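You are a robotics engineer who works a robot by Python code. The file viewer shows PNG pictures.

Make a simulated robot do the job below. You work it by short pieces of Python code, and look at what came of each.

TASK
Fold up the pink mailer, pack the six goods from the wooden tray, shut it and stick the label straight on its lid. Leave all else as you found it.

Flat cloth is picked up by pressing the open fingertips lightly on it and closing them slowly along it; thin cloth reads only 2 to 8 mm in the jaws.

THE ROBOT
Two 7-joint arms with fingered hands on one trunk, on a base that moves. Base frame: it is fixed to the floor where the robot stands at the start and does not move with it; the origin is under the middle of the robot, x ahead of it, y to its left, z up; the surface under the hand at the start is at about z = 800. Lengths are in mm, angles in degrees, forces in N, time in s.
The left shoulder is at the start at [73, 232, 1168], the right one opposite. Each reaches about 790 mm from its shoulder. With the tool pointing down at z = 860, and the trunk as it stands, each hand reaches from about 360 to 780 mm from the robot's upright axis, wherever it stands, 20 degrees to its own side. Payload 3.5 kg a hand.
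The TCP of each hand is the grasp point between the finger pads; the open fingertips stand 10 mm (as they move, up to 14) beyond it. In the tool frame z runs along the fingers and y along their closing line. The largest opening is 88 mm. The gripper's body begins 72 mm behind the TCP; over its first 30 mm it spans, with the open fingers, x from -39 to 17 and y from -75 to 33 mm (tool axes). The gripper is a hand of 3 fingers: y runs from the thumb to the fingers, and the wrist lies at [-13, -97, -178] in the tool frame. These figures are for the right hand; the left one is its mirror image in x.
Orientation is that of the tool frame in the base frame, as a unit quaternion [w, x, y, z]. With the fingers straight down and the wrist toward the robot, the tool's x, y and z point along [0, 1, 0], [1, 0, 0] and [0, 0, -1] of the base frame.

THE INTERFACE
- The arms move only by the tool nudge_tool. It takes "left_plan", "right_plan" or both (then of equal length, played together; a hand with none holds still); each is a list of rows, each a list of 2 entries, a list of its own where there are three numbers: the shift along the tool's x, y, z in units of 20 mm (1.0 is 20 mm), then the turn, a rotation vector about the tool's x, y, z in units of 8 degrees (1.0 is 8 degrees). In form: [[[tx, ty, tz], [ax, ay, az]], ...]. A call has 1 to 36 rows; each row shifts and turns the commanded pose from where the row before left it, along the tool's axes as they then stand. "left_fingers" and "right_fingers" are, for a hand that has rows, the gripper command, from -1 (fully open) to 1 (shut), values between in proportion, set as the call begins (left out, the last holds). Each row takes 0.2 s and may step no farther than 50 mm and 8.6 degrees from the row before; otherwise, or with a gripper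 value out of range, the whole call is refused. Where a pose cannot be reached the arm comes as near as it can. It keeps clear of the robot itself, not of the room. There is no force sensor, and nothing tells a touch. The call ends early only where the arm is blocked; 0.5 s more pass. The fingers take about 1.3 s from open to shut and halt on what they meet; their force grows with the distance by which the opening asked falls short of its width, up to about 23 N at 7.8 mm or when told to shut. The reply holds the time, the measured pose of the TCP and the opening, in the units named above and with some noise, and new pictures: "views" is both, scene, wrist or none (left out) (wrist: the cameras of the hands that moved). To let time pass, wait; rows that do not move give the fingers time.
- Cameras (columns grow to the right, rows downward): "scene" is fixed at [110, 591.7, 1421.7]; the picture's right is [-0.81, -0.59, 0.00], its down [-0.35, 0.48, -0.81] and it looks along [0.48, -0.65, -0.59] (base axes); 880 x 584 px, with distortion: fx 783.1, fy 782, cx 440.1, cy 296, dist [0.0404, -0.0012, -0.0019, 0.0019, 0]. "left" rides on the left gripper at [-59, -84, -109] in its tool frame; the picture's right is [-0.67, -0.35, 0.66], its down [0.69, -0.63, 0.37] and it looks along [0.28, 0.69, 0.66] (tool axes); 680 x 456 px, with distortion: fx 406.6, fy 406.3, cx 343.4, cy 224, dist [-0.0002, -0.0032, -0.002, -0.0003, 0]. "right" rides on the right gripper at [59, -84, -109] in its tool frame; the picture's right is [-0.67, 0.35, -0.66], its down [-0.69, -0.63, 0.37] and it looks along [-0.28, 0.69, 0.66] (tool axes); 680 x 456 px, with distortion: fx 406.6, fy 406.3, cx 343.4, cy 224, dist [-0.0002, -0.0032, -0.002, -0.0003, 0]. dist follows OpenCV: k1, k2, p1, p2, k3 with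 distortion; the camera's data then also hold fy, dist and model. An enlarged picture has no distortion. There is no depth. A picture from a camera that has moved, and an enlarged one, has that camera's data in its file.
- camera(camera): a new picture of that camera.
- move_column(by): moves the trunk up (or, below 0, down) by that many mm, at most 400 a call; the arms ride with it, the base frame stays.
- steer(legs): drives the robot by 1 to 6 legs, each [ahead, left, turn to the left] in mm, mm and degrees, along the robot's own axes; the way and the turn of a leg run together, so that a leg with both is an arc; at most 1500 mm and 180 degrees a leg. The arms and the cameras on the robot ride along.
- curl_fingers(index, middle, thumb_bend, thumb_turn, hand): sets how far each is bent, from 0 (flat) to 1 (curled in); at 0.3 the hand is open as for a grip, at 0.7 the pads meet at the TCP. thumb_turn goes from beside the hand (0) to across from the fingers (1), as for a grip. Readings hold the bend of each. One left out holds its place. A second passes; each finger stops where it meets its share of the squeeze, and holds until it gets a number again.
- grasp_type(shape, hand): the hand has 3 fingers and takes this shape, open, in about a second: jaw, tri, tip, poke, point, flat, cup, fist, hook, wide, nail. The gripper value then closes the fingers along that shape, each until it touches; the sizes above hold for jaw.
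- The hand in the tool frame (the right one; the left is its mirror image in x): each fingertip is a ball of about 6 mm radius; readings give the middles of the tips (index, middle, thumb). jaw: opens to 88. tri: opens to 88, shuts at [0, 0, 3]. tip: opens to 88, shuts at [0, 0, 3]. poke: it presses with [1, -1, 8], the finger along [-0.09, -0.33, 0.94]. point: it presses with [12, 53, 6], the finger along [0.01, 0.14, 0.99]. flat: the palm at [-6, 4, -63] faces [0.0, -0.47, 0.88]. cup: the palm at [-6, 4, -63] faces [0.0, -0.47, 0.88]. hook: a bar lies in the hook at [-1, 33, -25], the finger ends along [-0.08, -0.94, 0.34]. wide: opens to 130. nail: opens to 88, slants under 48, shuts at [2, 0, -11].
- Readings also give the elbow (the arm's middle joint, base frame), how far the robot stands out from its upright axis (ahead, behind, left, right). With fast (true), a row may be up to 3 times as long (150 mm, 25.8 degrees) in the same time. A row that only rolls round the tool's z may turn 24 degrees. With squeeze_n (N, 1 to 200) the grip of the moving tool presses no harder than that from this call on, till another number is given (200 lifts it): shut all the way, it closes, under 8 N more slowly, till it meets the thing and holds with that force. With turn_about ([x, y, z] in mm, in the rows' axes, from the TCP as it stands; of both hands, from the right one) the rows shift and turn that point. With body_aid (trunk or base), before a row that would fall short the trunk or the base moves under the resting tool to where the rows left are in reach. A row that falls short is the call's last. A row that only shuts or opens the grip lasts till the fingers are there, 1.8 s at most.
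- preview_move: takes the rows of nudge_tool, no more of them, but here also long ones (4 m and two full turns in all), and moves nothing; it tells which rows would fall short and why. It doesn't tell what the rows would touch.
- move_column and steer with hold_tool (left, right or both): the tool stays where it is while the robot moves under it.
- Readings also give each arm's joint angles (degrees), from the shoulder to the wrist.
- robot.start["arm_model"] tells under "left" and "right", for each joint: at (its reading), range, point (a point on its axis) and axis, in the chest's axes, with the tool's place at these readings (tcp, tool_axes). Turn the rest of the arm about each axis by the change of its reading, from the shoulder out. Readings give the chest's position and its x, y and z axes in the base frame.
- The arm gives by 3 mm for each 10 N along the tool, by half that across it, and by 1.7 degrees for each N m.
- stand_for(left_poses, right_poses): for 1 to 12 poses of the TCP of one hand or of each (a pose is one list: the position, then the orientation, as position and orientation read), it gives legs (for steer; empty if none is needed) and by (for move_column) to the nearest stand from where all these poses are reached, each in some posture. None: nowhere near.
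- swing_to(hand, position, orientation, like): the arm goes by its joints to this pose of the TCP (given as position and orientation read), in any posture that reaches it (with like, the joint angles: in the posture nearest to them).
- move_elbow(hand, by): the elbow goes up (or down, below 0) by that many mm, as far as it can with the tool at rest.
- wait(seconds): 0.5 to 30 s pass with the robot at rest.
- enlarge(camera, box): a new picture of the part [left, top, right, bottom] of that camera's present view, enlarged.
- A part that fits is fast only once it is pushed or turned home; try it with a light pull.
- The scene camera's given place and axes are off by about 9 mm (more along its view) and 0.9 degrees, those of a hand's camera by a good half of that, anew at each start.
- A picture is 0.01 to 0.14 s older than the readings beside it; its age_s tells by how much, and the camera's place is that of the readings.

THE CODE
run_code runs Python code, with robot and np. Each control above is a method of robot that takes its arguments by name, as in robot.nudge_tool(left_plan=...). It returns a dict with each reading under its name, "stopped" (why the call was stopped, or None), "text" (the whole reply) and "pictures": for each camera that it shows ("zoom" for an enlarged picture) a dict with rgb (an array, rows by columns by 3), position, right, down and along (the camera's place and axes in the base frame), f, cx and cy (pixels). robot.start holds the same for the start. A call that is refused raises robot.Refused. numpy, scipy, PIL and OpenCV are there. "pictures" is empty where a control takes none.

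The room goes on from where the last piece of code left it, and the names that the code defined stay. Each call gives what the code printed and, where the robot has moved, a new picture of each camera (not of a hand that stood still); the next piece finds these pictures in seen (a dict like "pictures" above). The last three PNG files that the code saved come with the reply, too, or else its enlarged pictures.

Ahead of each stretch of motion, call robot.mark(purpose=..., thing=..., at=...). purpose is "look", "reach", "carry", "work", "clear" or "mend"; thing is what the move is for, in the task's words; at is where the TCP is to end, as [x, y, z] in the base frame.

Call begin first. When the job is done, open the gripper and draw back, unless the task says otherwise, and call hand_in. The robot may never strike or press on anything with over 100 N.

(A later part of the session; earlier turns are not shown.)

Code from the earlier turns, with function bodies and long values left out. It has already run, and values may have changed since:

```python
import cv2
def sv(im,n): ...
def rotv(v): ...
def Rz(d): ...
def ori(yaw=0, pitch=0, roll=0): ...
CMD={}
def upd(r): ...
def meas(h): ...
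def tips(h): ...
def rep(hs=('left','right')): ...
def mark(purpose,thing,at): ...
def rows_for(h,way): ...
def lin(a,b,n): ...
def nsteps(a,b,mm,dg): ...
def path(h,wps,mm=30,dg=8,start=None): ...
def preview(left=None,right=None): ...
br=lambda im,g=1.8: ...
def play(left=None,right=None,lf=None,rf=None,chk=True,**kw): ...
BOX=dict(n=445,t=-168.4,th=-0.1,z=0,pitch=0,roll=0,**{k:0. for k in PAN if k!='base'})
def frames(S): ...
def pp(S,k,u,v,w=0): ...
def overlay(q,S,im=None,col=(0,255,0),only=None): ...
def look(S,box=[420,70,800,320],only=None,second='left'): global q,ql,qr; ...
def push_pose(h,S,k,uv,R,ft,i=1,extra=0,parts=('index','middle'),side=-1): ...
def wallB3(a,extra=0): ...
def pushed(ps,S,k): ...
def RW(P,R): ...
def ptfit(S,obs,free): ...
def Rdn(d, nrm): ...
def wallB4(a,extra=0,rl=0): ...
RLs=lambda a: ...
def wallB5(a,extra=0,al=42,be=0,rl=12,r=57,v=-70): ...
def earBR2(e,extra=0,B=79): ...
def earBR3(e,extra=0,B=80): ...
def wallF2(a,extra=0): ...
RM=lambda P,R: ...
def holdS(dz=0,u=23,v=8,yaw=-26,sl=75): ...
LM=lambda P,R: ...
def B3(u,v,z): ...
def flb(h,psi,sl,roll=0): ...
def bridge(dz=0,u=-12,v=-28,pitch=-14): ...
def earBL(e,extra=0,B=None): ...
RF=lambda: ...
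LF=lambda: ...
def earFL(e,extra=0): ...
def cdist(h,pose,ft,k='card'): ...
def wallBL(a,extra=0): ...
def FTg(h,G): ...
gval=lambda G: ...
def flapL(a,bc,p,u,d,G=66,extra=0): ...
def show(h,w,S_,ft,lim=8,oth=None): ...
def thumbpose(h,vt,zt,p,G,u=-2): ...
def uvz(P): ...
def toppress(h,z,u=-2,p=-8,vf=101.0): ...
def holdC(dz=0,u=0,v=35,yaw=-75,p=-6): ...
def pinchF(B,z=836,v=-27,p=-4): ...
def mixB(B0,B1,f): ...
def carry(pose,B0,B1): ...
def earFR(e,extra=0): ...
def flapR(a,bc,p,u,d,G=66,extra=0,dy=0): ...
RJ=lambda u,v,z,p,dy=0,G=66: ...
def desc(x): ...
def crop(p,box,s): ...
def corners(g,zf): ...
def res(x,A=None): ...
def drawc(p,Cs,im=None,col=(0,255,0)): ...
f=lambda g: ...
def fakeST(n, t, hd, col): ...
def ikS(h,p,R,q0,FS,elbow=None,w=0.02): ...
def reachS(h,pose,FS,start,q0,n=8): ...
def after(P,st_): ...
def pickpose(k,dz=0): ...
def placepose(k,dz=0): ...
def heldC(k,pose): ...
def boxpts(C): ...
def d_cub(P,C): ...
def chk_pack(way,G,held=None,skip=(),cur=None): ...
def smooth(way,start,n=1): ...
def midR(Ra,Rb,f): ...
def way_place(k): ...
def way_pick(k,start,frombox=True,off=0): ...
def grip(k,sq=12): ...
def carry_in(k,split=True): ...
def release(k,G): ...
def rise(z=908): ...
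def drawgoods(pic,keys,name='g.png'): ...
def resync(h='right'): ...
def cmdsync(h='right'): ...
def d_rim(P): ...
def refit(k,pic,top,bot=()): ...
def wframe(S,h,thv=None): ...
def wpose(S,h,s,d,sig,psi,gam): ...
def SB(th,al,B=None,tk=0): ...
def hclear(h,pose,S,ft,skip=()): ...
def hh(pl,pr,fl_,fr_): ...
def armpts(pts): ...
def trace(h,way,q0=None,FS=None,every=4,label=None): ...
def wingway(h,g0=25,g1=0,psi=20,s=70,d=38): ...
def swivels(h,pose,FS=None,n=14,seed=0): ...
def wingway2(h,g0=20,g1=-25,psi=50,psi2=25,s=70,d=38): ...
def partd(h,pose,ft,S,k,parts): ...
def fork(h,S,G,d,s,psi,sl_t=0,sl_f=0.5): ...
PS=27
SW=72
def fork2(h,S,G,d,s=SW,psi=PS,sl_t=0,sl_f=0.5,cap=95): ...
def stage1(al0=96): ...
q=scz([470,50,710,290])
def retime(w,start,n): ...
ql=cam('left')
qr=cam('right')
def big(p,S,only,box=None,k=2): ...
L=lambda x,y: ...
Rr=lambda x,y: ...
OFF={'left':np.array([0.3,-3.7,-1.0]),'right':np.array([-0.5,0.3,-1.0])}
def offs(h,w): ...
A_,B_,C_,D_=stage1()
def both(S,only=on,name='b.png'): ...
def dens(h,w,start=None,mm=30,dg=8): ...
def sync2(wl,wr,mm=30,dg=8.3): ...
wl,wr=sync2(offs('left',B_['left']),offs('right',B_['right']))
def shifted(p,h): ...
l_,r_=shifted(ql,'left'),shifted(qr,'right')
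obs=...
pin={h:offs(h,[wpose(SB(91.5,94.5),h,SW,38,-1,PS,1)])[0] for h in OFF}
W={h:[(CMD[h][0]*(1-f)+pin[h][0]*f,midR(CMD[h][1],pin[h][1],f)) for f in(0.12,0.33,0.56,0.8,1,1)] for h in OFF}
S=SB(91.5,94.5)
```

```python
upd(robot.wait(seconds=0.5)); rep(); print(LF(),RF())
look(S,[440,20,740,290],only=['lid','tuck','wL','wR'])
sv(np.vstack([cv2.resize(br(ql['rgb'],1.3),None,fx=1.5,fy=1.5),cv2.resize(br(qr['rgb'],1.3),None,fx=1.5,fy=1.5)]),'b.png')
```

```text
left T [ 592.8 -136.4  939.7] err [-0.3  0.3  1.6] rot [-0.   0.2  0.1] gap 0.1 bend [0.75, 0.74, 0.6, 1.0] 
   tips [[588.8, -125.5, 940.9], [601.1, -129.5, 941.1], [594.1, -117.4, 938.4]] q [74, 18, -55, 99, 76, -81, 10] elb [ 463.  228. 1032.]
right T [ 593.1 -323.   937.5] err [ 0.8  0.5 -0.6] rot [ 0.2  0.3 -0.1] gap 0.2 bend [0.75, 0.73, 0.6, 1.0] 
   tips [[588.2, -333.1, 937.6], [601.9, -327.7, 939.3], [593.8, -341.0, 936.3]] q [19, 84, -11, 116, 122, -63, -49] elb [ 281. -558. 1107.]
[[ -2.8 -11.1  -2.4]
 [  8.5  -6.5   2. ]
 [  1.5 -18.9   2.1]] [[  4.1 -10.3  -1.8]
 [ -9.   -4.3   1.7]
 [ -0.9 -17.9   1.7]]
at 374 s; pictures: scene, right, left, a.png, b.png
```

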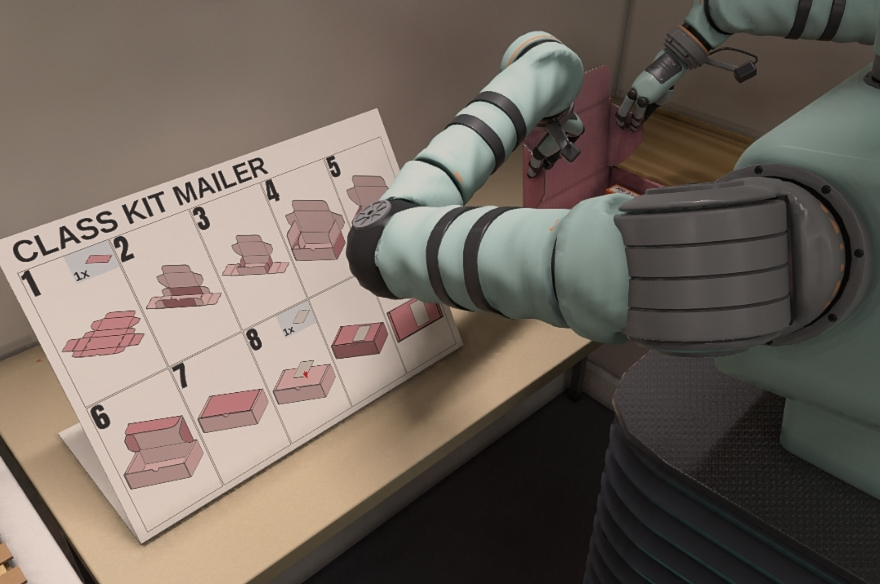

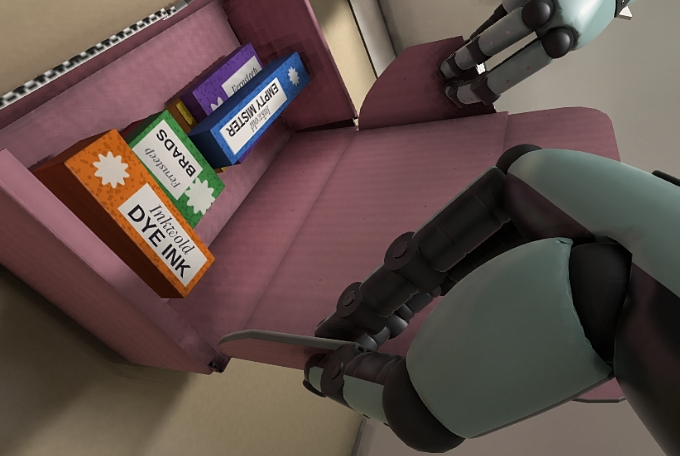

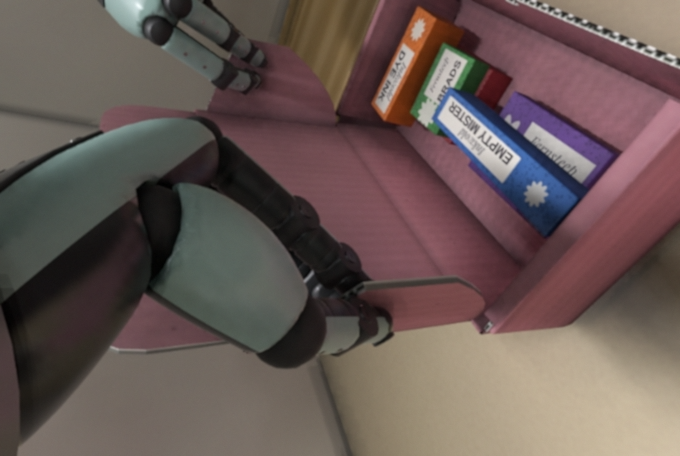

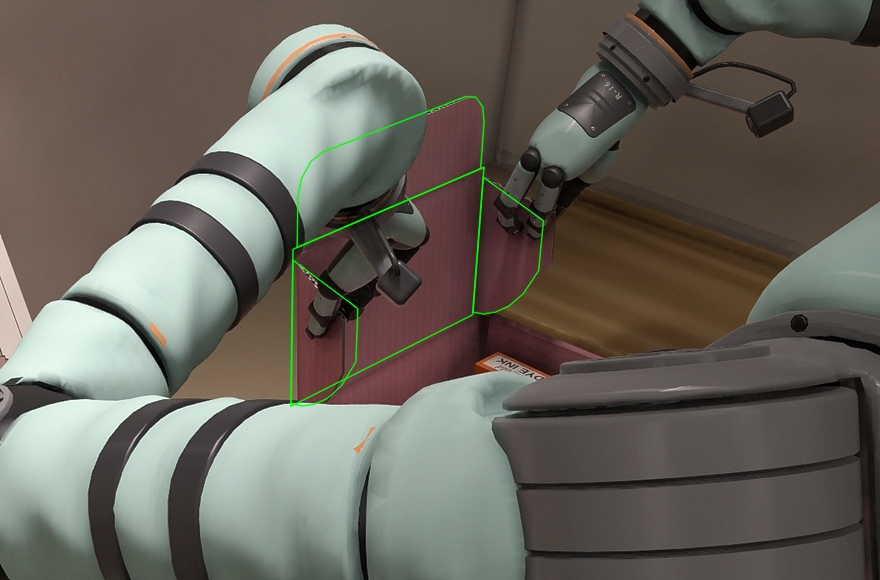

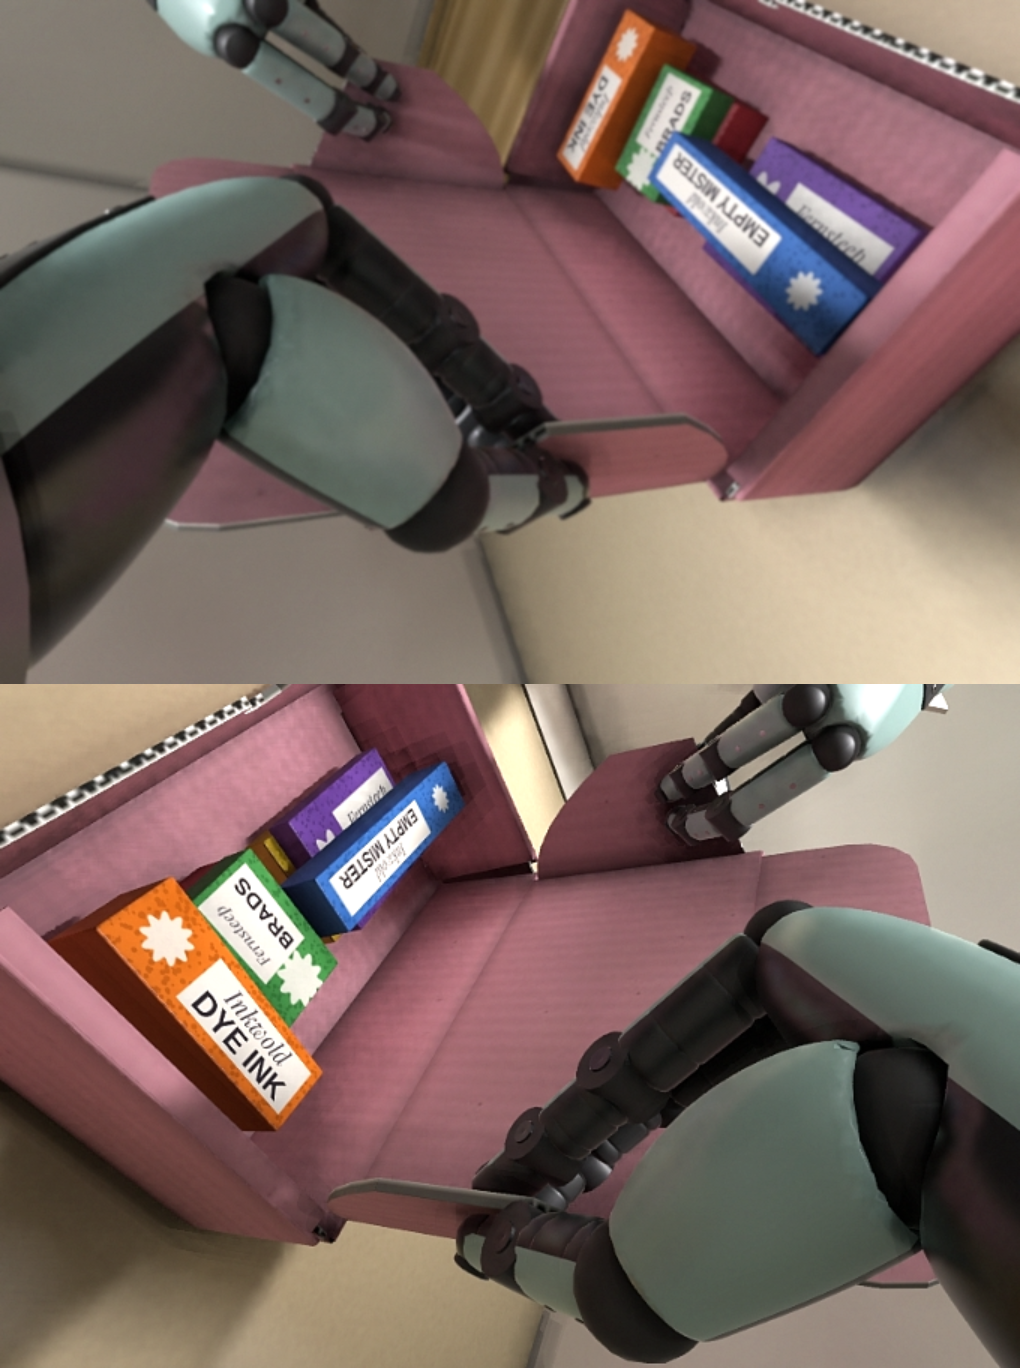

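```python
l_,r_=shifted(ql,'left'),shifted(qr,'right'); k_=lambda x,y:((x-.25)/1.5,(y-.25)/1.5)
obs=[(l_,'wL',(202.8,149.1,0),k_(545,428)),(l_,'wL',(167,149.1,0),k_(683,420)),(r_,'wL',(202.8,149.1,0),k_(695,54)),(r_,'wL',(167,149.1,0),k_(607,73)),
 (r_,'wR',(202.8,-149.1,0),k_(530,519)),(r_,'wR',(167,-149.1,0),k_(375,502)),(l_,'wR',(167,-149.1,0),k_(437,72)),
 (l_,'lid',(118,-96.5,0),k_(505,181)),(r_,'lid',(118,96.5,0),k_(535,193)),(r_,'lid',(227.5,96.5,0),k_(760,167)),(l_,'lid',(227.5,-96.5,0),k_(297,166)),
 (l_,'base',(57,109.7,0),k_(858,487)),(r_,'base',(57,-109.7,0),k_(195,544))]
S=ptfit(S,obs,['n','t','th','B','lid','wL','wR'])
for h in('left','right'):
    T=tips(h)-OFF[h]; k='wL' if h=='left' else 'wR'; R,t_=frames(S)[k]; print(h,'tips in wing frame',(((T-t_)@R)*[1,1 if h=='left' else -1,1]-[118,96.5,0]).round(1).tolist())
both(S); sv(overlay(q,S,br(q['rgb'],1.3),only=['lid','tuck','wL','wR']),'a.png')
```

```text
{'n': 558.3, 't': -228.3, 'th': 1.8, 'B': 86.7, 'lid': -3.2, 'wL': 71.1, 'wR': 72.6} res mm [ 1.1 -0.4  2.1 -1.4 -1.  -0.3  2.2 -1.6  1.2  0.5  0.7 -0.6 -1.5 -3.
  2.8  4.1 -1.4  2.4 -0.2  2.3 -0.8 -0.4  0.   0.7 -0.8  0.3]
left tips in wing frame [[76.6, 36.7, 3.0], [78.1, 23.8, 3.3], [74.7, 33.7, -6.3]]
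right tips in wing frame [[72.6, 42.9, 3.5], [75.8, 28.4, 4.1], [71.8, 40.1, -5.9]]
at 374 s; pictures: b.png, a.png
```

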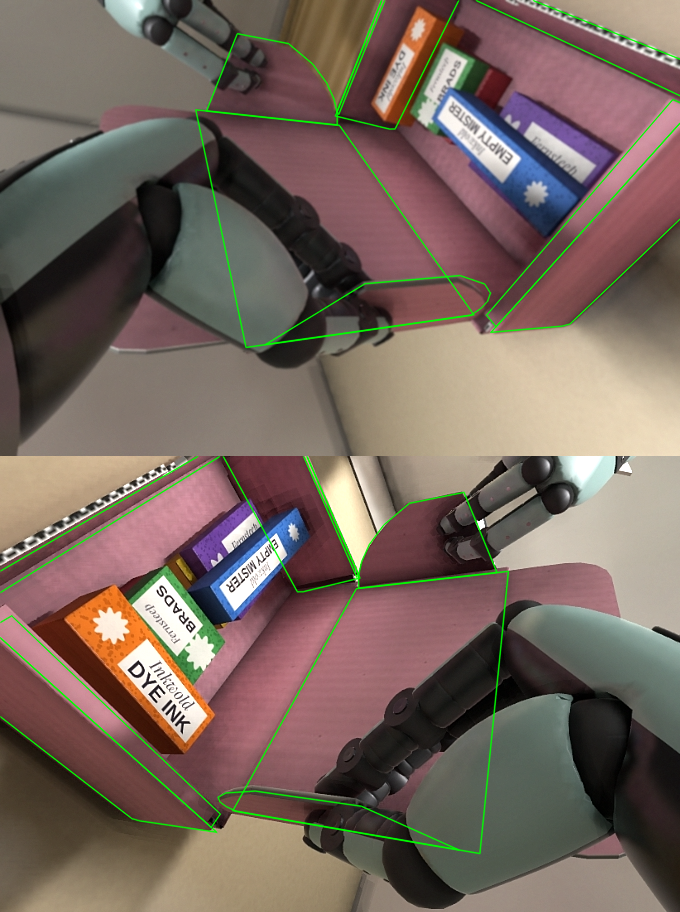

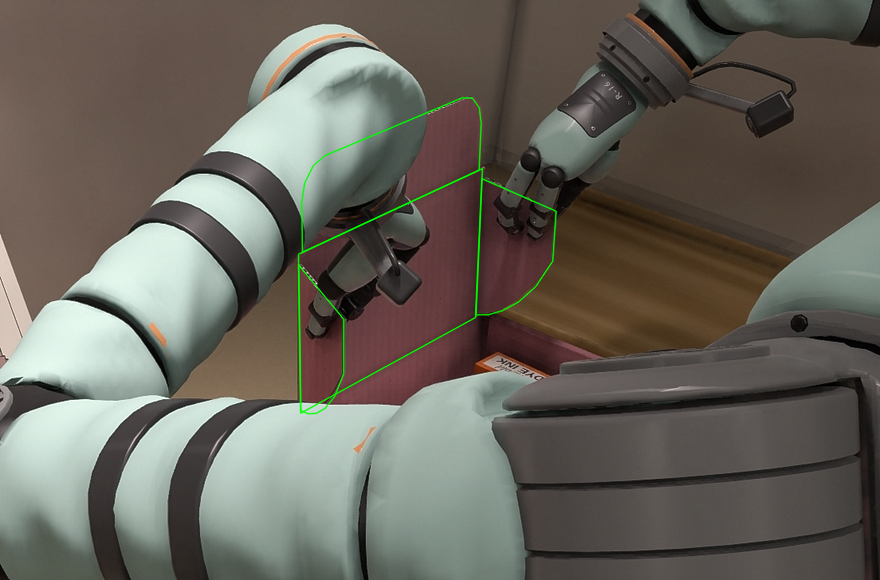

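```python
BOX.update(n=559.5,t=-228.3,th=1.0,B=86)
S0=dict(BOX,lid=-2,wL=71.5,wR=72.5)
def lidmove(pose,Sa,Sb):
    (Ra,ta),(Rb,tb)=frames(Sa)['lid'],frames(Sb)['lid']; M=Rb@Ra.T; return (M@(pose[0]-ta)+tb,M@pose[1])
Rl=frames(S0)['lid'][0]
P91={h:(CMD[h][0]+Rl@np.array([0,-12.6*(1 if h=='left' else -1),1.8]),CMD[h][1]) for h in OFF}
def lidS(al): return dict(BOX,lid=180-al-BOX['B'],wL=91.5,wR=91.5)
W={h:[((CMD[h][0]+P91[h][0])/2,CMD[h][1]),lidmove(P91[h],S0,lidS(94))]+[lidmove(P91[h],S0,lidS(al)) for al in(88,81)] for h in OFF}
mark('work','lid of the mailer',W['right'][-1][0])
play(left=W['left'],right=W['right']); rep(); print(LF().tolist(),RF().tolist())
S=lidS(81); look(S,[440,20,740,290],only=['lid','tuck','wL','wR']); both(S)
```

```text
left 4 rows; ik err 0.0, limit margin 37, elbow t min 215, forearm clear 88, end q [69, 16, -60, 107, 54, -82, 15] elbow [ 450.  220. 1003.]
right 4 rows; ik err 0.0, limit margin 17, elbow t min -565, forearm clear 219, end q [0, 78, 3, 127, 101, -49, -53] elbow [ 230. -565. 1071.]
left T [ 571.6 -146.1  930.9] err [-1.   3.5  2.4] rot [-0.   0.1 -0.2] gap 0.1 bend [0.75, 0.75, 0.6, 1.0] 
   tips [[566.6, -136.4, 929.4], [576.8, -136.8, 936.6], [571.7, -125.8, 928.5]] q [70, 17, -60, 108, 54, -82, 16] elb [ 453.  225. 1009.]
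right T [ 571.8 -311.1  928.7] err [0.2 0.2 1.3] rot [-0.2 -0.1 -0.2] gap 0.0 bend [0.74, 0.75, 0.58, 1.0] 
   tips [[567.5, -319.8, 926.1], [578.9, -319.8, 934.4], [571.5, -328.8, 925.1]] q [0, 81, 2, 128, 101, -46, -53] elb [ 231. -565. 1087.]
[[-4.6, -9.9, -1.7], [7.9, -9.1, -1.2], [-0.7, -20.3, 2.4]] [[4.6, -8.9, -0.4], [-9.4, -8.3, 0.0], [1.7, -17.7, 3.0]]
at 375 s; pictures: scene, right, left, a.png, b.png
```

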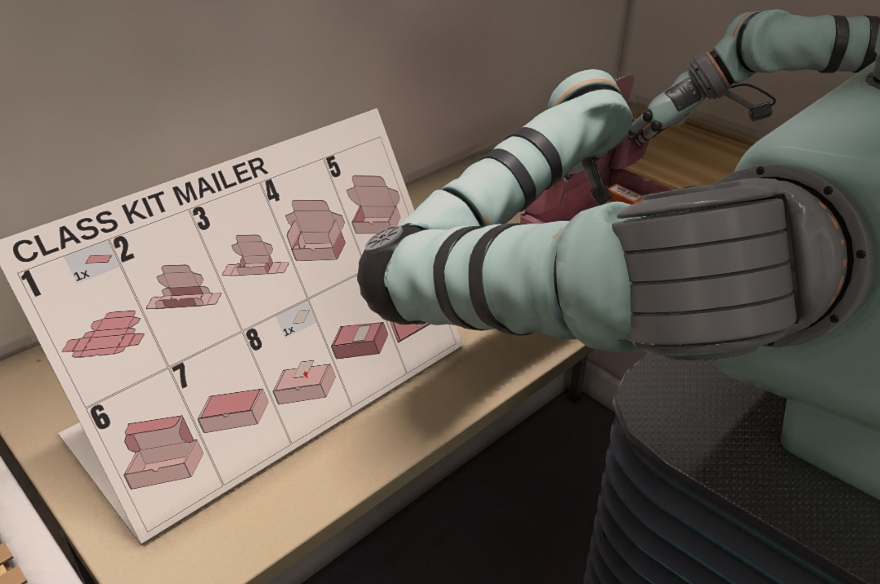

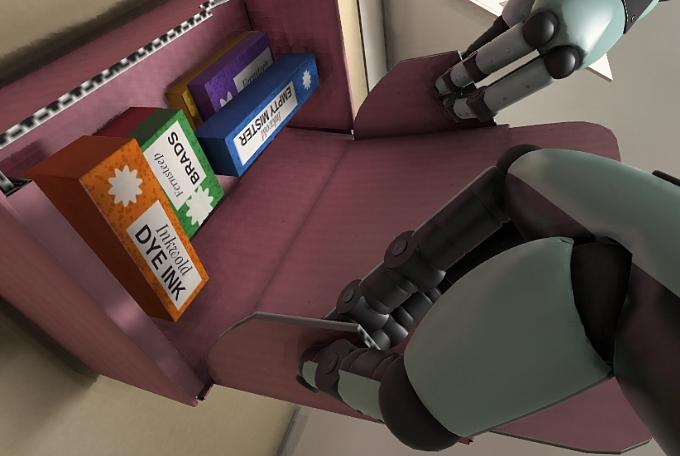

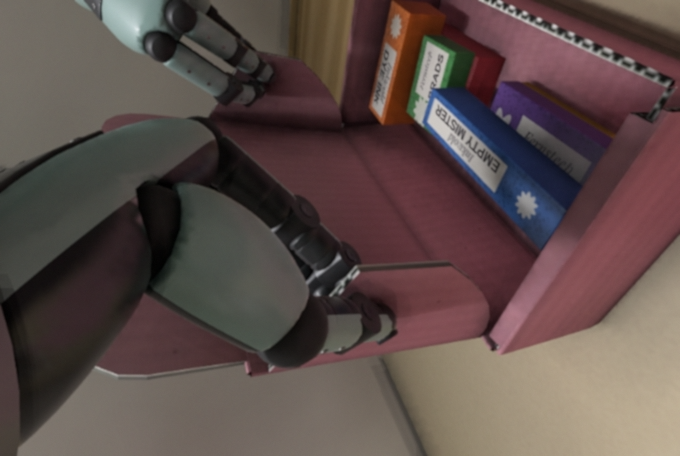

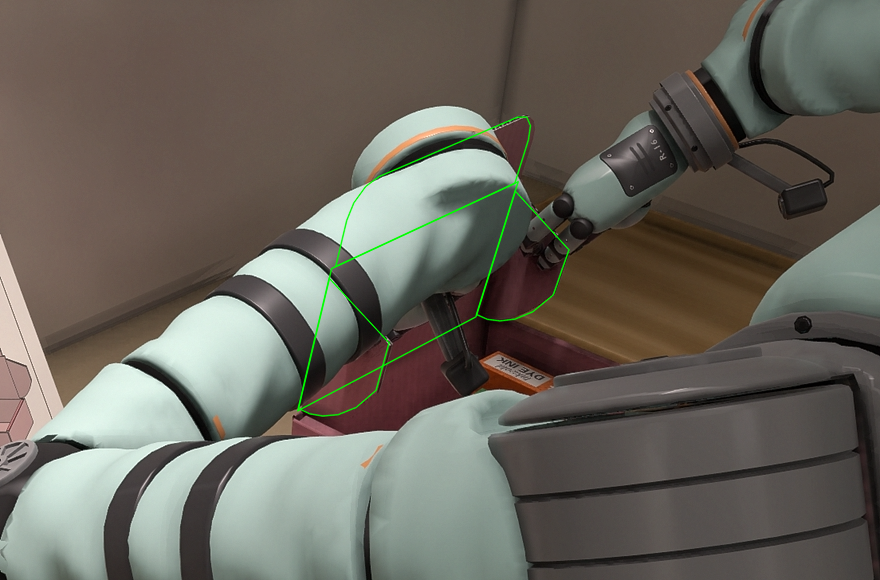

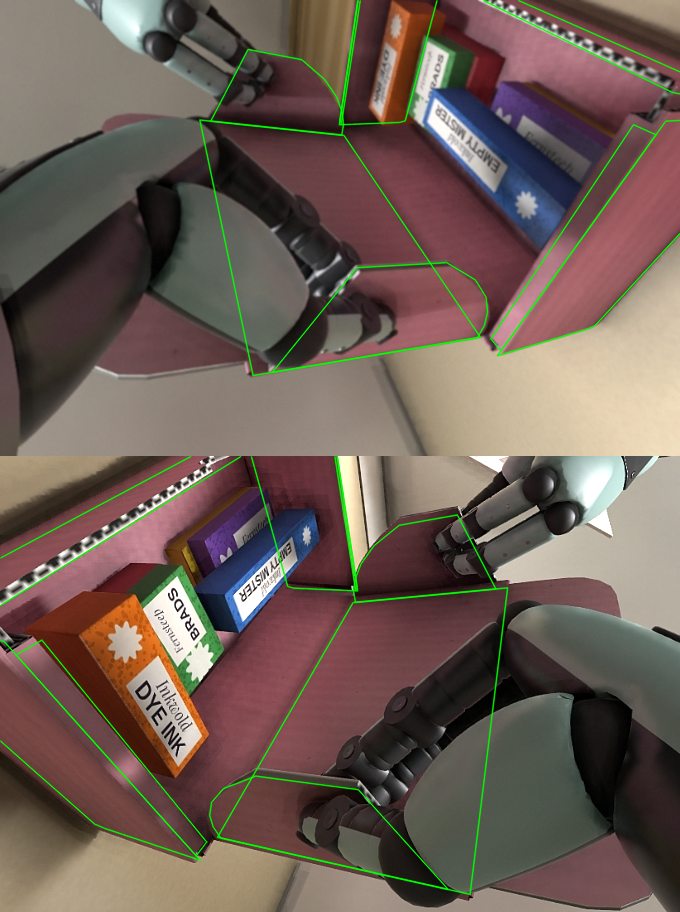

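```python
P81={h:CMD[h] for h in OFF}
W={h:[lidmove(P81[h],lidS(81),lidS(al)) for al in(76,70,63,56,50,45)] for h in OFF}
for h in OFF: print({k:round(v) for k,v in hclear(h,(W[h][-1][0]-OFF[h],W[h][-1][1]),lidS(45),LF() if h=='left' else RF(),skip=('wL','wR')).items() if v<40})
t=robot.preview_move(left_plan=rows_for('left',W['left']),right_plan=rows_for('right',W['right']))['text']; print(t[:300])
if t.startswith('every row'):
    mark('work','lid of the mailer',W['right'][-1][0])
    play(left=W['left'],right=W['right']); rep(); print(LF().tolist(),RF().tolist())
    S=lidS(45); look(S,[440,20,740,290],only=['lid','tuck','wL','wR']); both(S)
```

```text
{'lid/middle': 22, 'tuck/middle': 30, 'F/thumb': 26, 'sL/thumb': 17, 'oL/thumb': 20}
{'lid/middle': 24, 'tuck/middle': 32, 'F/thumb': 21, 'sR/thumb': 12, 'oR/thumb': 15, 'table/camera': 38}
every row is in reach
left fingertips at the last pose, as now bent (base frame): [[504.0, -237.0, 885.0], [509.0, -238.0, 896.0], [510.0, -228.0, 886.0]]
right fingertips at the last pose, as now bent (base frame): [[472.0, -414.0, 881.0], [477.0, -415.0, 893.0], [474.0, -424.0, 882.0]]
left 6 rows; ik err 0.0, limit margin 31, elbow t min 222, forearm clear 79, end q [59, 15, -82, 111, -2, -80, 24] elbow [410. 226. 946.]
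right 6 rows; ik err 0.0, limit margin 11, elbow t min -565, forearm clear 123, end q [-22, 47, 5, 129, 98, -23, -121] elbow [ 101. -498.  955.]
left T [ 540.6 -149.6  890.8] err [-1.7  0.5  2.5] rot [ 0.3 -0.1  0.1] gap 0.1 bend [0.75, 0.75, 0.6, 1.0] 
   tips [[537.3, -139.9, 886.7], [541.4, -140.4, 898.6], [541.8, -129.9, 890.1]] q [58, 15, -81, 112, -2, -80, 22] elb [407. 227. 943.]
right T [ 543.7 -310.   885.6] err [1.  1.8 0.5] rot [ 0.3  0.4 -0.5] gap 0.0 bend [0.74, 0.75, 0.57, 1.0] 
   tips [[541.7, -318.6, 880.9], [544.4, -319.7, 893.2], [545.5, -327.6, 882.2]] q [-22, 59, 0, 131, 97, -9, -122] elb [ 126. -533.  996.]
[[-4.6, -9.9, -1.7], [7.9, -9.1, -1.2], [0.1, -19.6, 2.0]] [[4.6, -8.9, -0.4], [-8.0, -9.3, -1.4], [1.7, -17.7, 3.0]]
at 377 s; pictures: scene, right, left, a.png, b.png
```

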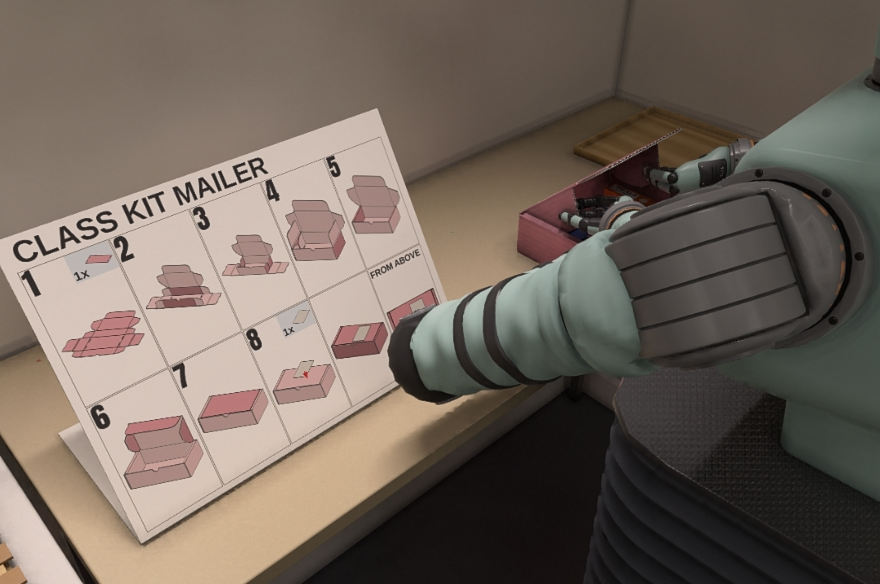

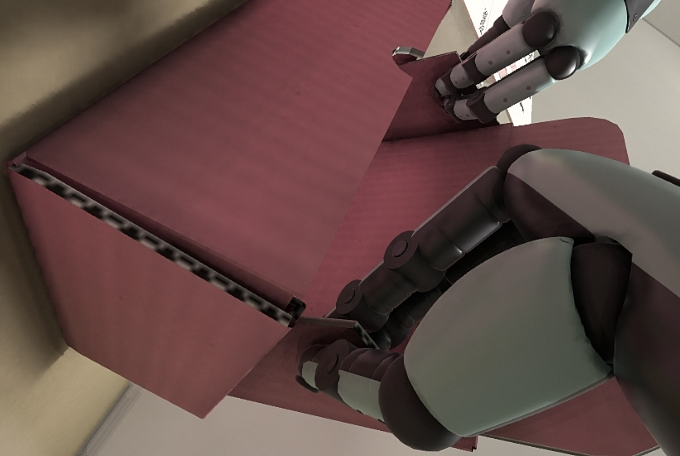

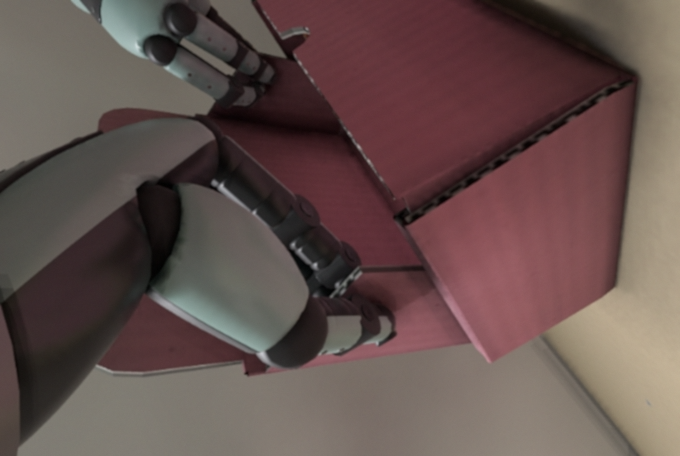

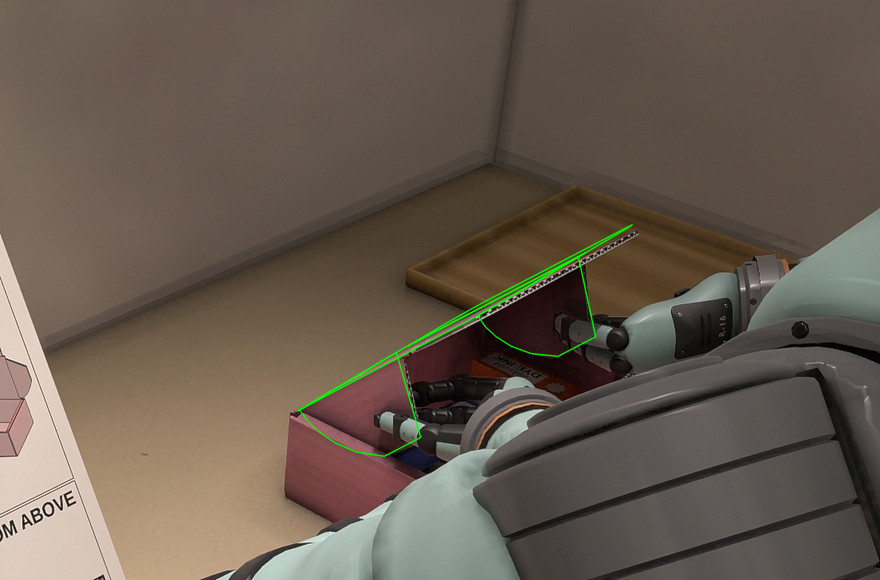

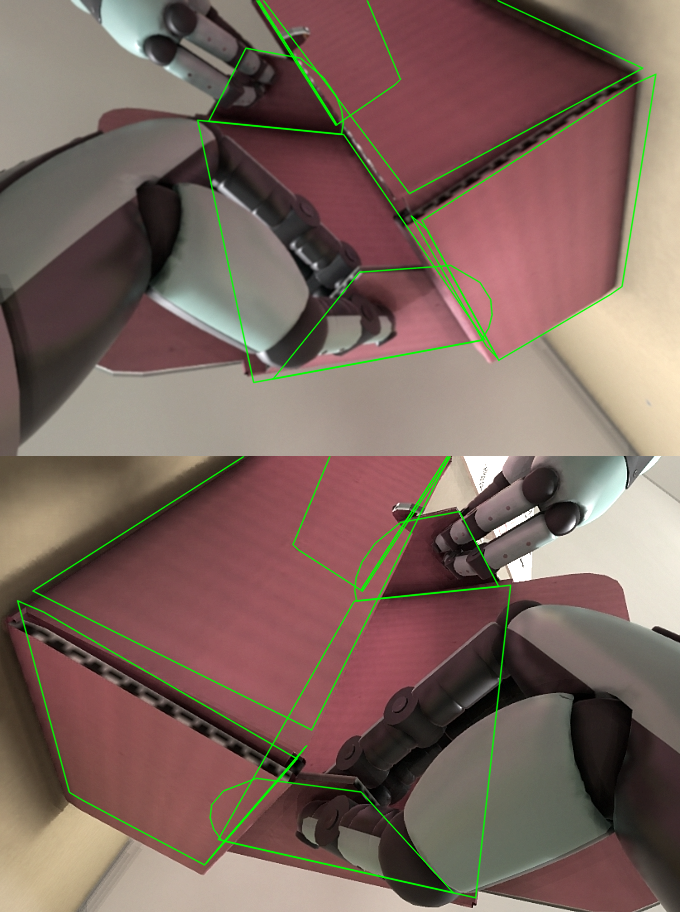

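```python
l_,r_=shifted(ql,'left'),shifted(qr,'right')
obs=[(r_,'base',(-57.5,-109.7,0),(10,166)),(r_,'base',(57.5,-109.7,0),(68,346)),(r_,'oR',(58.3,-170.5,-1.2),(202,418)),(r_,'oR',(-58.3,-170.5,-1.2),(291,326)),(r_,'lid',(227.5,-96.5,0),(474,446)),(r_,'lid',(227.5,96.5,0),(511,125)),(r_,'F',(-117.7,-105,-1.2),(309,296)),
(l_,'base',(-57.5,109.7,0),(636,80)),(l_,'base',(57.5,109.7,0),(616,288)),(l_,'oL',(58.3,170.5,-1.2),(492,362)),(l_,'oL',(-58.3,170.5,-1.2),(408,226)),(l_,'lid',(227.5,96.5,0),(248,371)),(l_,'F',(-117.7,105,-1.2),(394,203)),
(q,'oL',(58.3,170.5,-1.2),(289,414)),(q,'base',(57.5,109.7,0),(286,497)),(q,'tuck',(282.6,-70,0),(637,233))]
S=ptfit(lidS(45),obs,['n','t','th','F','B','lid','z'])
both(S); sv(overlay(q,S,br(q['rgb'],1.3),only=['lid','tuck','wL','wR','oL']),'a.png')
```

```text
{'n': 560.9, 't': -230.9, 'th': 1.4, 'F': 86.2, 'B': 87.0, 'lid': 50.8, 'z': 2.8} res mm [-0.3 -0.2 -0.2  0.2  1.6  0.7  1.4  0.5  0.6 -0.3  1.2 -0.9 -0.4  0.5
  1.5 -1.2 -0.1 -0.2 -0.1 -0.3  0.2 -0.8  0.6 -0.8  1.6 -1.2  0.3 -1.
 -1.4 -2.9 -2.2  0.1]
at 377 s; pictures: b.png, a.png
```

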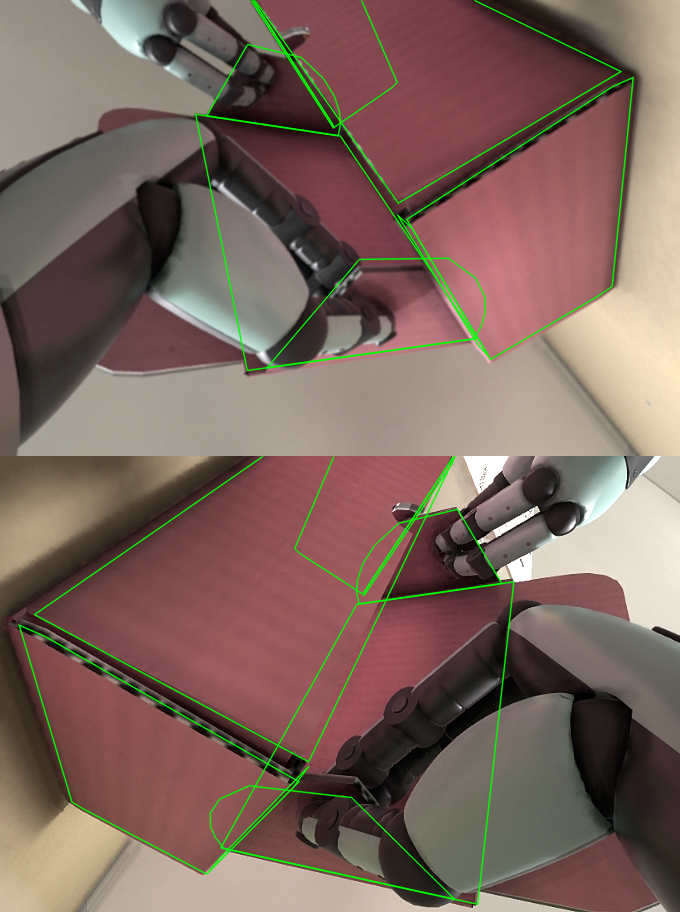

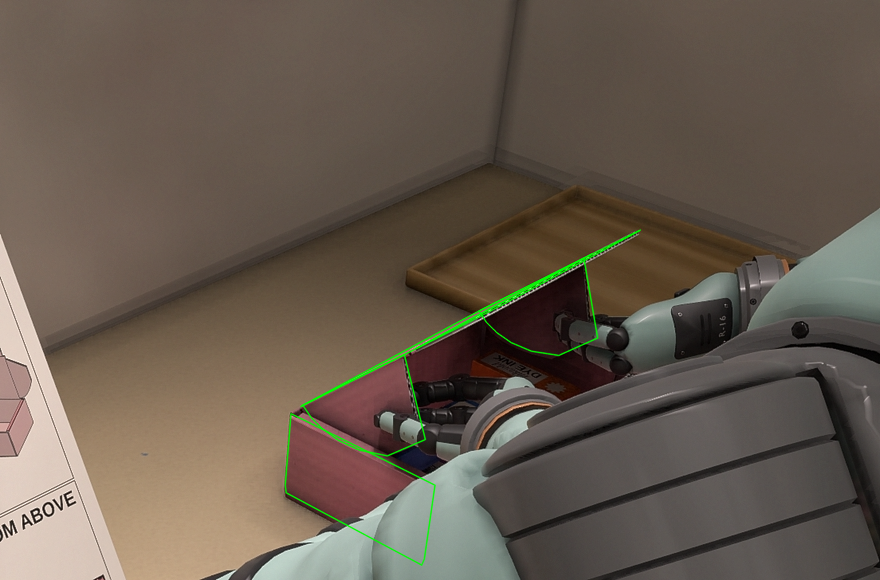

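```python
BOX.update(n=560.5,t=-230.5,th=1.3,F=86,B=87.5,z=1.0,wL=89,wR=89)
def TS(al,tk,B=None):
    S=dict(BOX); 
    if B: S['B']=B
    S['lid']=180-al-S['B']; S['tuck']=tk; return S
pr=(meas('right')[0]-OFF['right'],meas('right')[1])
for tk in(45,52,58,64,70): print(tk,{k:round(v) for k,v in hclear('right',pr,TS(42.5,tk),RF()).items() if 'tuck' in k})
GT=70; YW=-10; VT=-10
def tuckpose(S,l,p,G=GT): return push_pose('left',S,'tuck',(227.5+l,VT),ori(BOX['th']+YW,p),FTg('left',G),i=2,parts=('thumb',),extra=-1.0)
def fgap(S,po,G=GT): return min(partd('left',po,FTg('left',G),S,k,('index','middle','palm')) for k in('lid','tuck'))
for G in(60,70,85):
  print('G',G)
  for al,tk,l in((42.5,0,46),(42.5,30,46),(42.5,58,46),(38,64,45),(35,72,44),(34,82,42),(34,92,40),(33,101,37),(28,103,33),(22,100,28)):
    S=TS(al,tk)
    for p in range(-30,70):
        po=tuckpose(S,l,p,G)
        if fgap(S,po,G)>3: break
    print('  ',al,tk,'pitch',p,'thumb',uvz(po[0]+po[1]@FTg('left',G)[2]),'finger',uvz(po[0]+po[1]@FTg('left',G)[0]),'F %.0f'%partd('left',po,FTg('left',G),S,'F',('thumb',)),'tip',uvz(pp(S,'tuck',282.6,0)))
```

```text
45 {'tuck/palm': 3}
52 {'tuck/palm': -2}
58 {'tuck/middle': -3}
64 {'tuck/middle': -7}
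70 {'tuck/middle': -8}
G 60
   42.5 0 pitch -30 thumb [-49.1 -10.  974.3] finger [ 5.000e-01 -2.380e+01  9.441e+02] F 106 tip [-61.7   0.  974. ]
   42.5 30 pitch -15 thumb [-64.1 -10.  955.2] finger [ -8.5 -24.9 939.3] F 86 tip [-74.9  -0.  948.7]
   42.5 58 pitch 9 thumb [-67.7 -10.  932.9] finger [-10.6 -25.1 941.7] F 64 tip [-74.2   0.  922.1]
   38 64 pitch 17 thumb [-70.9 -10.  918.3] finger [-15.6 -24.8 935.2] F 50 tip [-76.1  -0.  906.1]
   35 72 pitch 24 thumb [-70.4 -10.  906.1] finger [-17.5 -24.4 929.8] F 38 tip [-74.    0.  892.5]
   34 82 pitch 27 thumb [-65.7 -10.  898.6] finger [-14.1 -24.2 925.2] F 30 tip [-68.    0.  883.1]
   34 92 pitch 27 thumb [-59.7 -10.  894.7] finger [ -8.1 -24.2 921.3] F 26 tip [-60.3  -0.  877.3]
   33 101 pitch 24 thumb [-54.1 -10.  891.4] finger [ -1.2 -24.4 915.2] F 23 tip [-52.8   0.  871.4]
   28 103 pitch 22 thumb [-53.9 -10.  884.6] finger [-3.000e-01 -2.450e+01  9.064e+02] F 16 tip [-51.3  -0.  861. ]
   22 100 pitch 21 thumb [-56.1 -10.  878.3] finger [ -2.1 -24.6 899.1] F 10 tip [-53.3   0.  850. ]
G 70
   42.5 0 pitch -30 thumb [-49.1 -10.  974.3] finger [  9.  -25.3 939.1] F 106 tip [-61.7   0.  974. ]
   42.5 30 pitch -19 thumb [-64.1 -10.  955.2] finger [-4.000e-01 -2.630e+01  9.321e+02] F 86 tip [-74.9  -0.  948.7]
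   42.5 58 pitch 0 thumb [-67.7 -10.  932.9] finger [-1.000e-01 -2.700e+01  9.324e+02] F 64 tip [-74.2   0.  922.1]
   38 64 pitch 7 thumb [-70.9 -10.  918.3] finger [ -3.7 -26.9 926.3] F 50 tip [-76.1  -0.  906.1]
   35 72 pitch 12 thumb [-70.4 -10.  906.1] finger [ -4.2 -26.7 920. ] F 38 tip [-74.    0.  892.5]
   34 82 pitch 15 thumb [-65.7 -10.  898.6] finger [-3.000e-01 -2.660e+01  9.162e+02] F 30 tip [-68.    0.  883.1]
   34 92 pitch 15 thumb [-59.7 -10.  894.7] finger [  5.7 -26.6 912.2] F 26 tip [-60.3  -0.  877.3]
   33 101 pitch 13 thumb [-54.1 -10.  891.4] finger [ 11.9 -26.7 906.6] F 23 tip [-52.8   0.  871.4]
   28 103 pitch 13 thumb [-53.9 -10.  884.6] finger [ 12.  -26.7 899.8] F 16 tip [-51.3  -0.  861. ]
   22 100 pitch 14 thumb [-56.1 -10.  878.3] finger [  9.5 -26.7 894.6] F 10 tip [-53.3   0.  850. ]
G 85
   42.5 0 pitch -30 thumb [-49.1 -10.  974.3] finger [ 21.8 -27.6 931.6] F 106 tip [-61.7   0.  974. ]
   42.5 30 pitch -23 thumb [-64.1 -10.  955.2] finger [ 11.4 -28.4 921.7] F 86 tip [-74.9  -0.  948.7]
   42.5 58 pitch -9 thumb [-67.7 -10.  932.9] finger [ 13.5 -29.4 919.1] F 64 tip [-74.2   0.  922.1]
   38 64 pitch -2 thumb [-70.9 -10.  918.3] finger [ 11.4 -29.6 914.9] F 50 tip [-76.1  -0.  906.1]
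   35 72 pitch 3 thumb [-70.4 -10.  906.1] finger [ 11.9 -29.6 910. ] F 38 tip [-74.    0.  892.5]
   34 82 pitch 5 thumb [-65.7 -10.  898.6] finger [ 16.4 -29.5 905.5] F 30 tip [-68.    0.  883.1]
   34 92 pitch 5 thumb [-59.7 -10.  894.7] finger [ 22.4 -29.5 901.6] F 26 tip [-60.3  -0.  877.3]
   33 101 pitch 4 thumb [-54.1 -10.  891.4] finger [ 28.1 -29.6 896.8] F 23 tip [-52.8   0.  871.4]
   28 103 pitch 5 thumb [-53.9 -10.  884.6] finger [ 28.2 -29.5 891.5] F 16 tip [-51.3  -0.  861. ]
   22 100 pitch 7 thumb [-56.1 -10.  878.3] finger [ 25.6 -29.5 888.1] F 10 tip [-53.3   0.  850. ]
at 377 s; pictures: none, as the robot has not moved
```

```python
PIN=np.array([0,-13,1.5])
def pivot(pose,a,b=0):
    c=pose[0]+pose[1]@PIN; R=Rz(b)@pose[1]@rotv(np.array([0,np.radians(a),0])); return (c-R@PIN,R)
for a,b in((0,0),(-8,0),(-12,0),(8,0),(0,15),(-8,12),(-10,18)):
    po=pivot(pr,a,b); print(a,b,'wrist',(po[0]+po[1]@[-13,-97,-178]).round(0),[round(min(v for k,v in hclear('right',po,TS(42.5,tk),RF()).items() if 'tuck' in k)) for tk in(50,55,60,65,70)],{k:round(v) for k,v in hclear('right',po,TS(42.5,0),RF(),skip=('wR',)).items() if v<25})
z_=robot.enlarge(camera='scene',box=[600,110,760,215])
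```

```text
0 0 wrist [ 374. -405.  946.] [-1, -3, -5, -8, -8] {'lid/middle': 21, 'F/thumb': 20, 'sR/thumb': 12, 'oR/thumb': 16}
-8 0 wrist [ 367. -403.  922.] [9, 6, 4, 0, -4] {'lid/middle': 23, 'F/thumb': 14, 'sR/thumb': 12, 'oR/thumb': 15, 'table/camera': 20}
-12 0 wrist [ 365. -403.  910.] [14, 11, 8, 4, 0] {'lid/middle': 23, 'F/thumb': 11, 'sR/thumb': 9, 'oR/thumb': 13, 'table/camera': 11}
8 0 wrist [ 385. -406.  969.] [-10, -8, -8, -8, -8] {'lid/middle': 20, 'tuck/middle': 25, 'F/thumb': 25, 'sR/thumb': 12, 'oR/thumb': 16}
0 15 wrist [ 401. -446.  946.] [5, 2, -2, -5, -8] {'lid/middle': 23, 'F/thumb': 20, 'sR/thumb': 12, 'oR/thumb': 16}
-8 12 wrist [ 388. -439.  922.] [13, 10, 5, 2, -3] {'lid/middle': 23, 'F/thumb': 14, 'sR/thumb': 12, 'oR/thumb': 14, 'table/camera': 20}
-10 18 wrist [ 399. -455.  916.] [17, 12, 8, 4, 0] {'lid/middle': 24, 'F/thumb': 14, 'sR/thumb': 11, 'oR/thumb': 12, 'table/camera': 15}
at 377 s; pictures: 660_zoom.png
```

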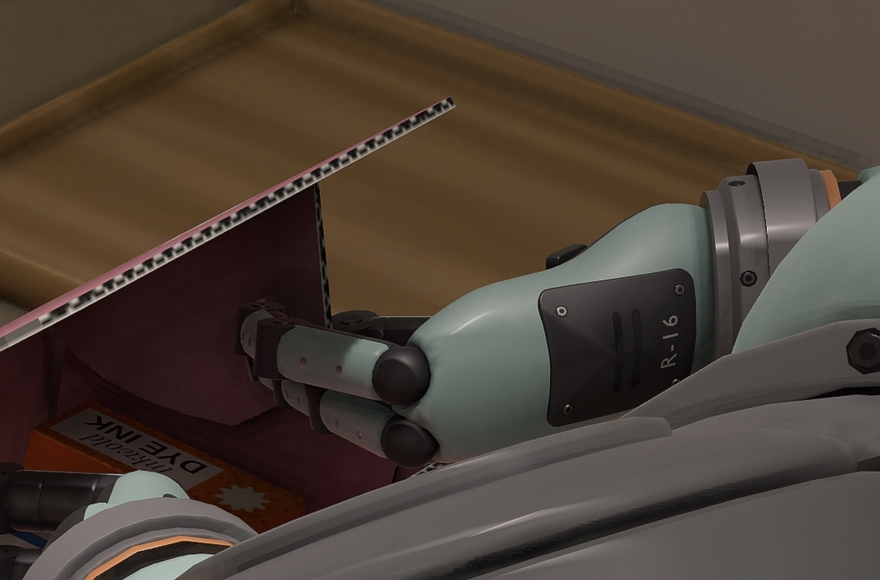

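```python
def lo_(w): return offs('left',w)
OFF['left']=np.array([0.3,-2.0,0]); 
t0=tuckpose(TS(42.5,0),46,2); nrm=-frames(TS(42.5,0))['tuck'][0][:,2]
a=CMD['left']; pre=(t0[0]+[-3,4,22],t0[1])
w1=[(a[0]-a[1][:,2]*12+[0,3,0],a[1]),(a[0]-a[1][:,2]*36+[0,12,0],midR(a[1],t0[1],0.06))]
w2=path('left',[(np.array([482,-112,925.]),midR(a[1],t0[1],0.22)),(np.array([470,-120,985.]),midR(a[1],t0[1],0.52)),(np.array([505,-200,1020.]),midR(a[1],t0[1],0.85)),pre],start=w1[-1],mm=40,dg=8.3)
WL=w1+smooth(w2,w1[-1])
oo={}
for i,w_ in enumerate(WL):
    for k,v in hclear('left',w_,TS(42.5,0),FTg('left',GT)).items():
        if v<oo.get(k,(99,))[0]: oo[k]=(round(v),i)
print(len(WL),{k:v for k,v in oo.items() if v[0]<25})
WR=retime([pivot(CMD['right'],-9)],CMD['right'],5); WR=[CMD['right']]*3+WR
print('hands',min(hh(x,WR[min(i,len(WR)-1)],FTg('left',GT),RF()) for i,x in enumerate(WL)))
PH1=[tuckpose(TS(42.5,tk),46,2+3*tk/60) for tk in(0,10,22,35,48,60)]
PH2=[tuckpose(TS(al,tk),l,p) for al,tk,l,p in((38,66,45,9),(35,74,44,14),(34,83,42,16),(34,92,40,16),(33,101,37,15))]
o=trace('left',WL+PH1+PH2,every=3)
preview(left=WL+PH1+PH2,right=WR)
```

```text
15 {'lid/middle': (20, 0), 'tuck/middle': (-3, 5), 'sL/thumb': (22, 0), 'oL/thumb': (23, 0), 'wL/thumb': (12, 0), 'tuck/index': (2, 6), 'tuck/thumb': (17, 14)}
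hands 76.37676061191037
l 0 [ 57  14 -82 113  -2 -82  22] e 0 m 31(j4) card 99 wr [361. -56. 953.] elb [403. 228. 938.]
l 3 [  41    6  -71  125    3 -103   25] e 0 m 19(j4) card 132 wr [ 311.  -53. 1009.] elb [335. 202. 880.]
l 6 [  31  -13  -61  125    5 -120   29] e 0 m 10(j2) card 183 wr [ 309.  -79. 1082.] elb [277. 111. 869.]
l 9 [  44  -23  -52  113   25 -142   62] e 0 m 0(j2) card 167 wr [ 338. -125. 1138.] elb [316.  56. 916.]
l 12 [  67  -23  -43   96   58 -158  106] e 0 m 0(j2) card 149 wr [ 387. -178. 1177.] elb [378.  38. 987.]
l 15 [  76  -22  -42   75   54 -133  108] e 0 m 1(j2) card 149 wr [ 446. -219. 1152.] elb [ 398.   33. 1022.]
l 18 [  72  -21  -48   79   51 -133  111] e 0 m 2(j2) card 145 wr [ 425. -218. 1127.] elb [ 391.   39. 1004.]
l 21 [  69  -18  -57   82   45 -127  113] e 0 m 5(j2) card 135 wr [ 404. -216. 1085.] elb [391.  54. 988.]
l 24 [  69  -15  -64   82   39 -120  116] e 0 m 8(j2) card 126 wr [ 395. -213. 1051.] elb [398.  67. 985.]
l 25 [  70  -15  -64   81   39 -118  115] e 0 m 8(j2) card 125 wr [ 404. -213. 1049.] elb [401.  68. 988.]
every row is in reach
left fingertips at the last pose, as now bent (base frame): [[474.0, -342.0, 901.0], [479.0, -331.0, 901.0], [468.0, -335.0, 895.0]]
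right fingertips at the last pose, as now bent (base frame): [[473.0, -414.0, 881.0], [474.0, -415.0, 893.0], [474.0, -424.0, 882.0]]
at 377 s; pictures: scene
```

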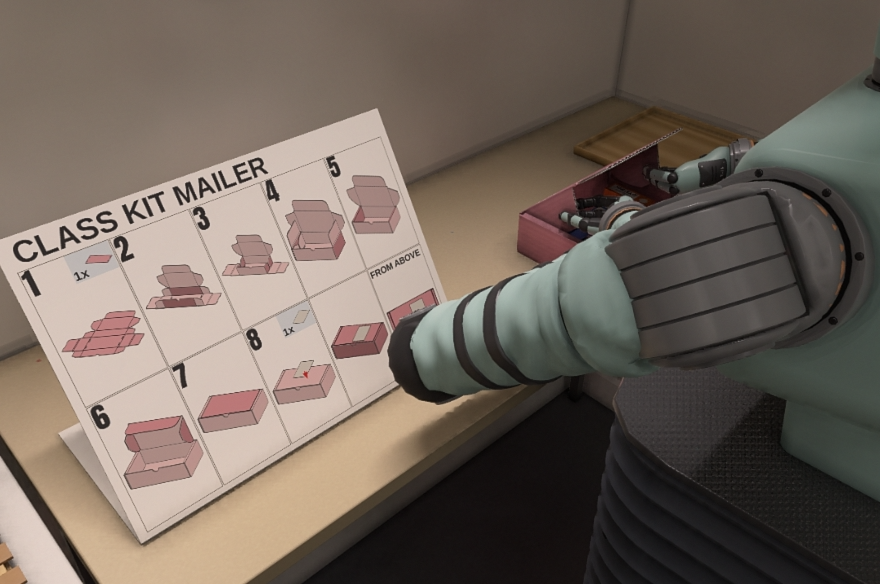

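```python
YW=-22; VT=0
t0=tuckpose(TS(42.5,0),46,2); pre=(t0[0]+[-3,5,22],t0[1])
w1=[(a[0]-a[1][:,2]*13+[0,3,0],a[1]),(a[0]-a[1][:,2]*38+[0,18,0],midR(a[1],t0[1],0.07))]
w2=path('left',[(np.array([488,-92,925.]),midR(a[1],t0[1],0.25)),(np.array([488,-85,990.]),midR(a[1],t0[1],0.52)),(np.array([515,-165,1030.]),midR(a[1],t0[1],0.82)),pre],start=w1[-1],mm=42,dg=8.3)
WL=w1+smooth(w2,w1[-1]); oo={}
for i,w_ in enumerate(WL):
    for k,v in hclear('left',w_,TS(42.5,0),FTg('left',GT)).items():
        if v<oo.get(k,(99,))[0]: oo[k]=(round(v),i)
print(len(WL),{k:v for k,v in oo.items() if v[0]<25})
if min(v[0] for v in oo.values())>=9:
    mark('clear','left wing of the lid',WL[1][0]); play(left=[CMD['left']],lf=gval(GT),chk=False); print(LF().tolist())
    assert LF()[2][1]<-28 and LF()[0][1]>25
    mark('reach','front flap of the lid',WL[-1][0]); play(left=lo_(WL),right=WR); rep(); cmdsync('left')
    S=TS(42.5,0); look(S,[470,70,760,290],only=['lid','tuck','wL','wR','oL']); both(S,only=['lid','tuck','wL','wR','oL','oR','F'])
```

```text
16 {'lid/middle': (21, 0), 'tuck/middle': (5, 5), 'sL/thumb': (22, 0), 'oL/thumb': (23, 0), 'wL/thumb': (12, 0), 'wL/middle': (22, 2), 'tuck/index': (10, 6), 'tuck/thumb': (17, 15)}
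at 377 s; pictures: none, as the robot has not moved
```

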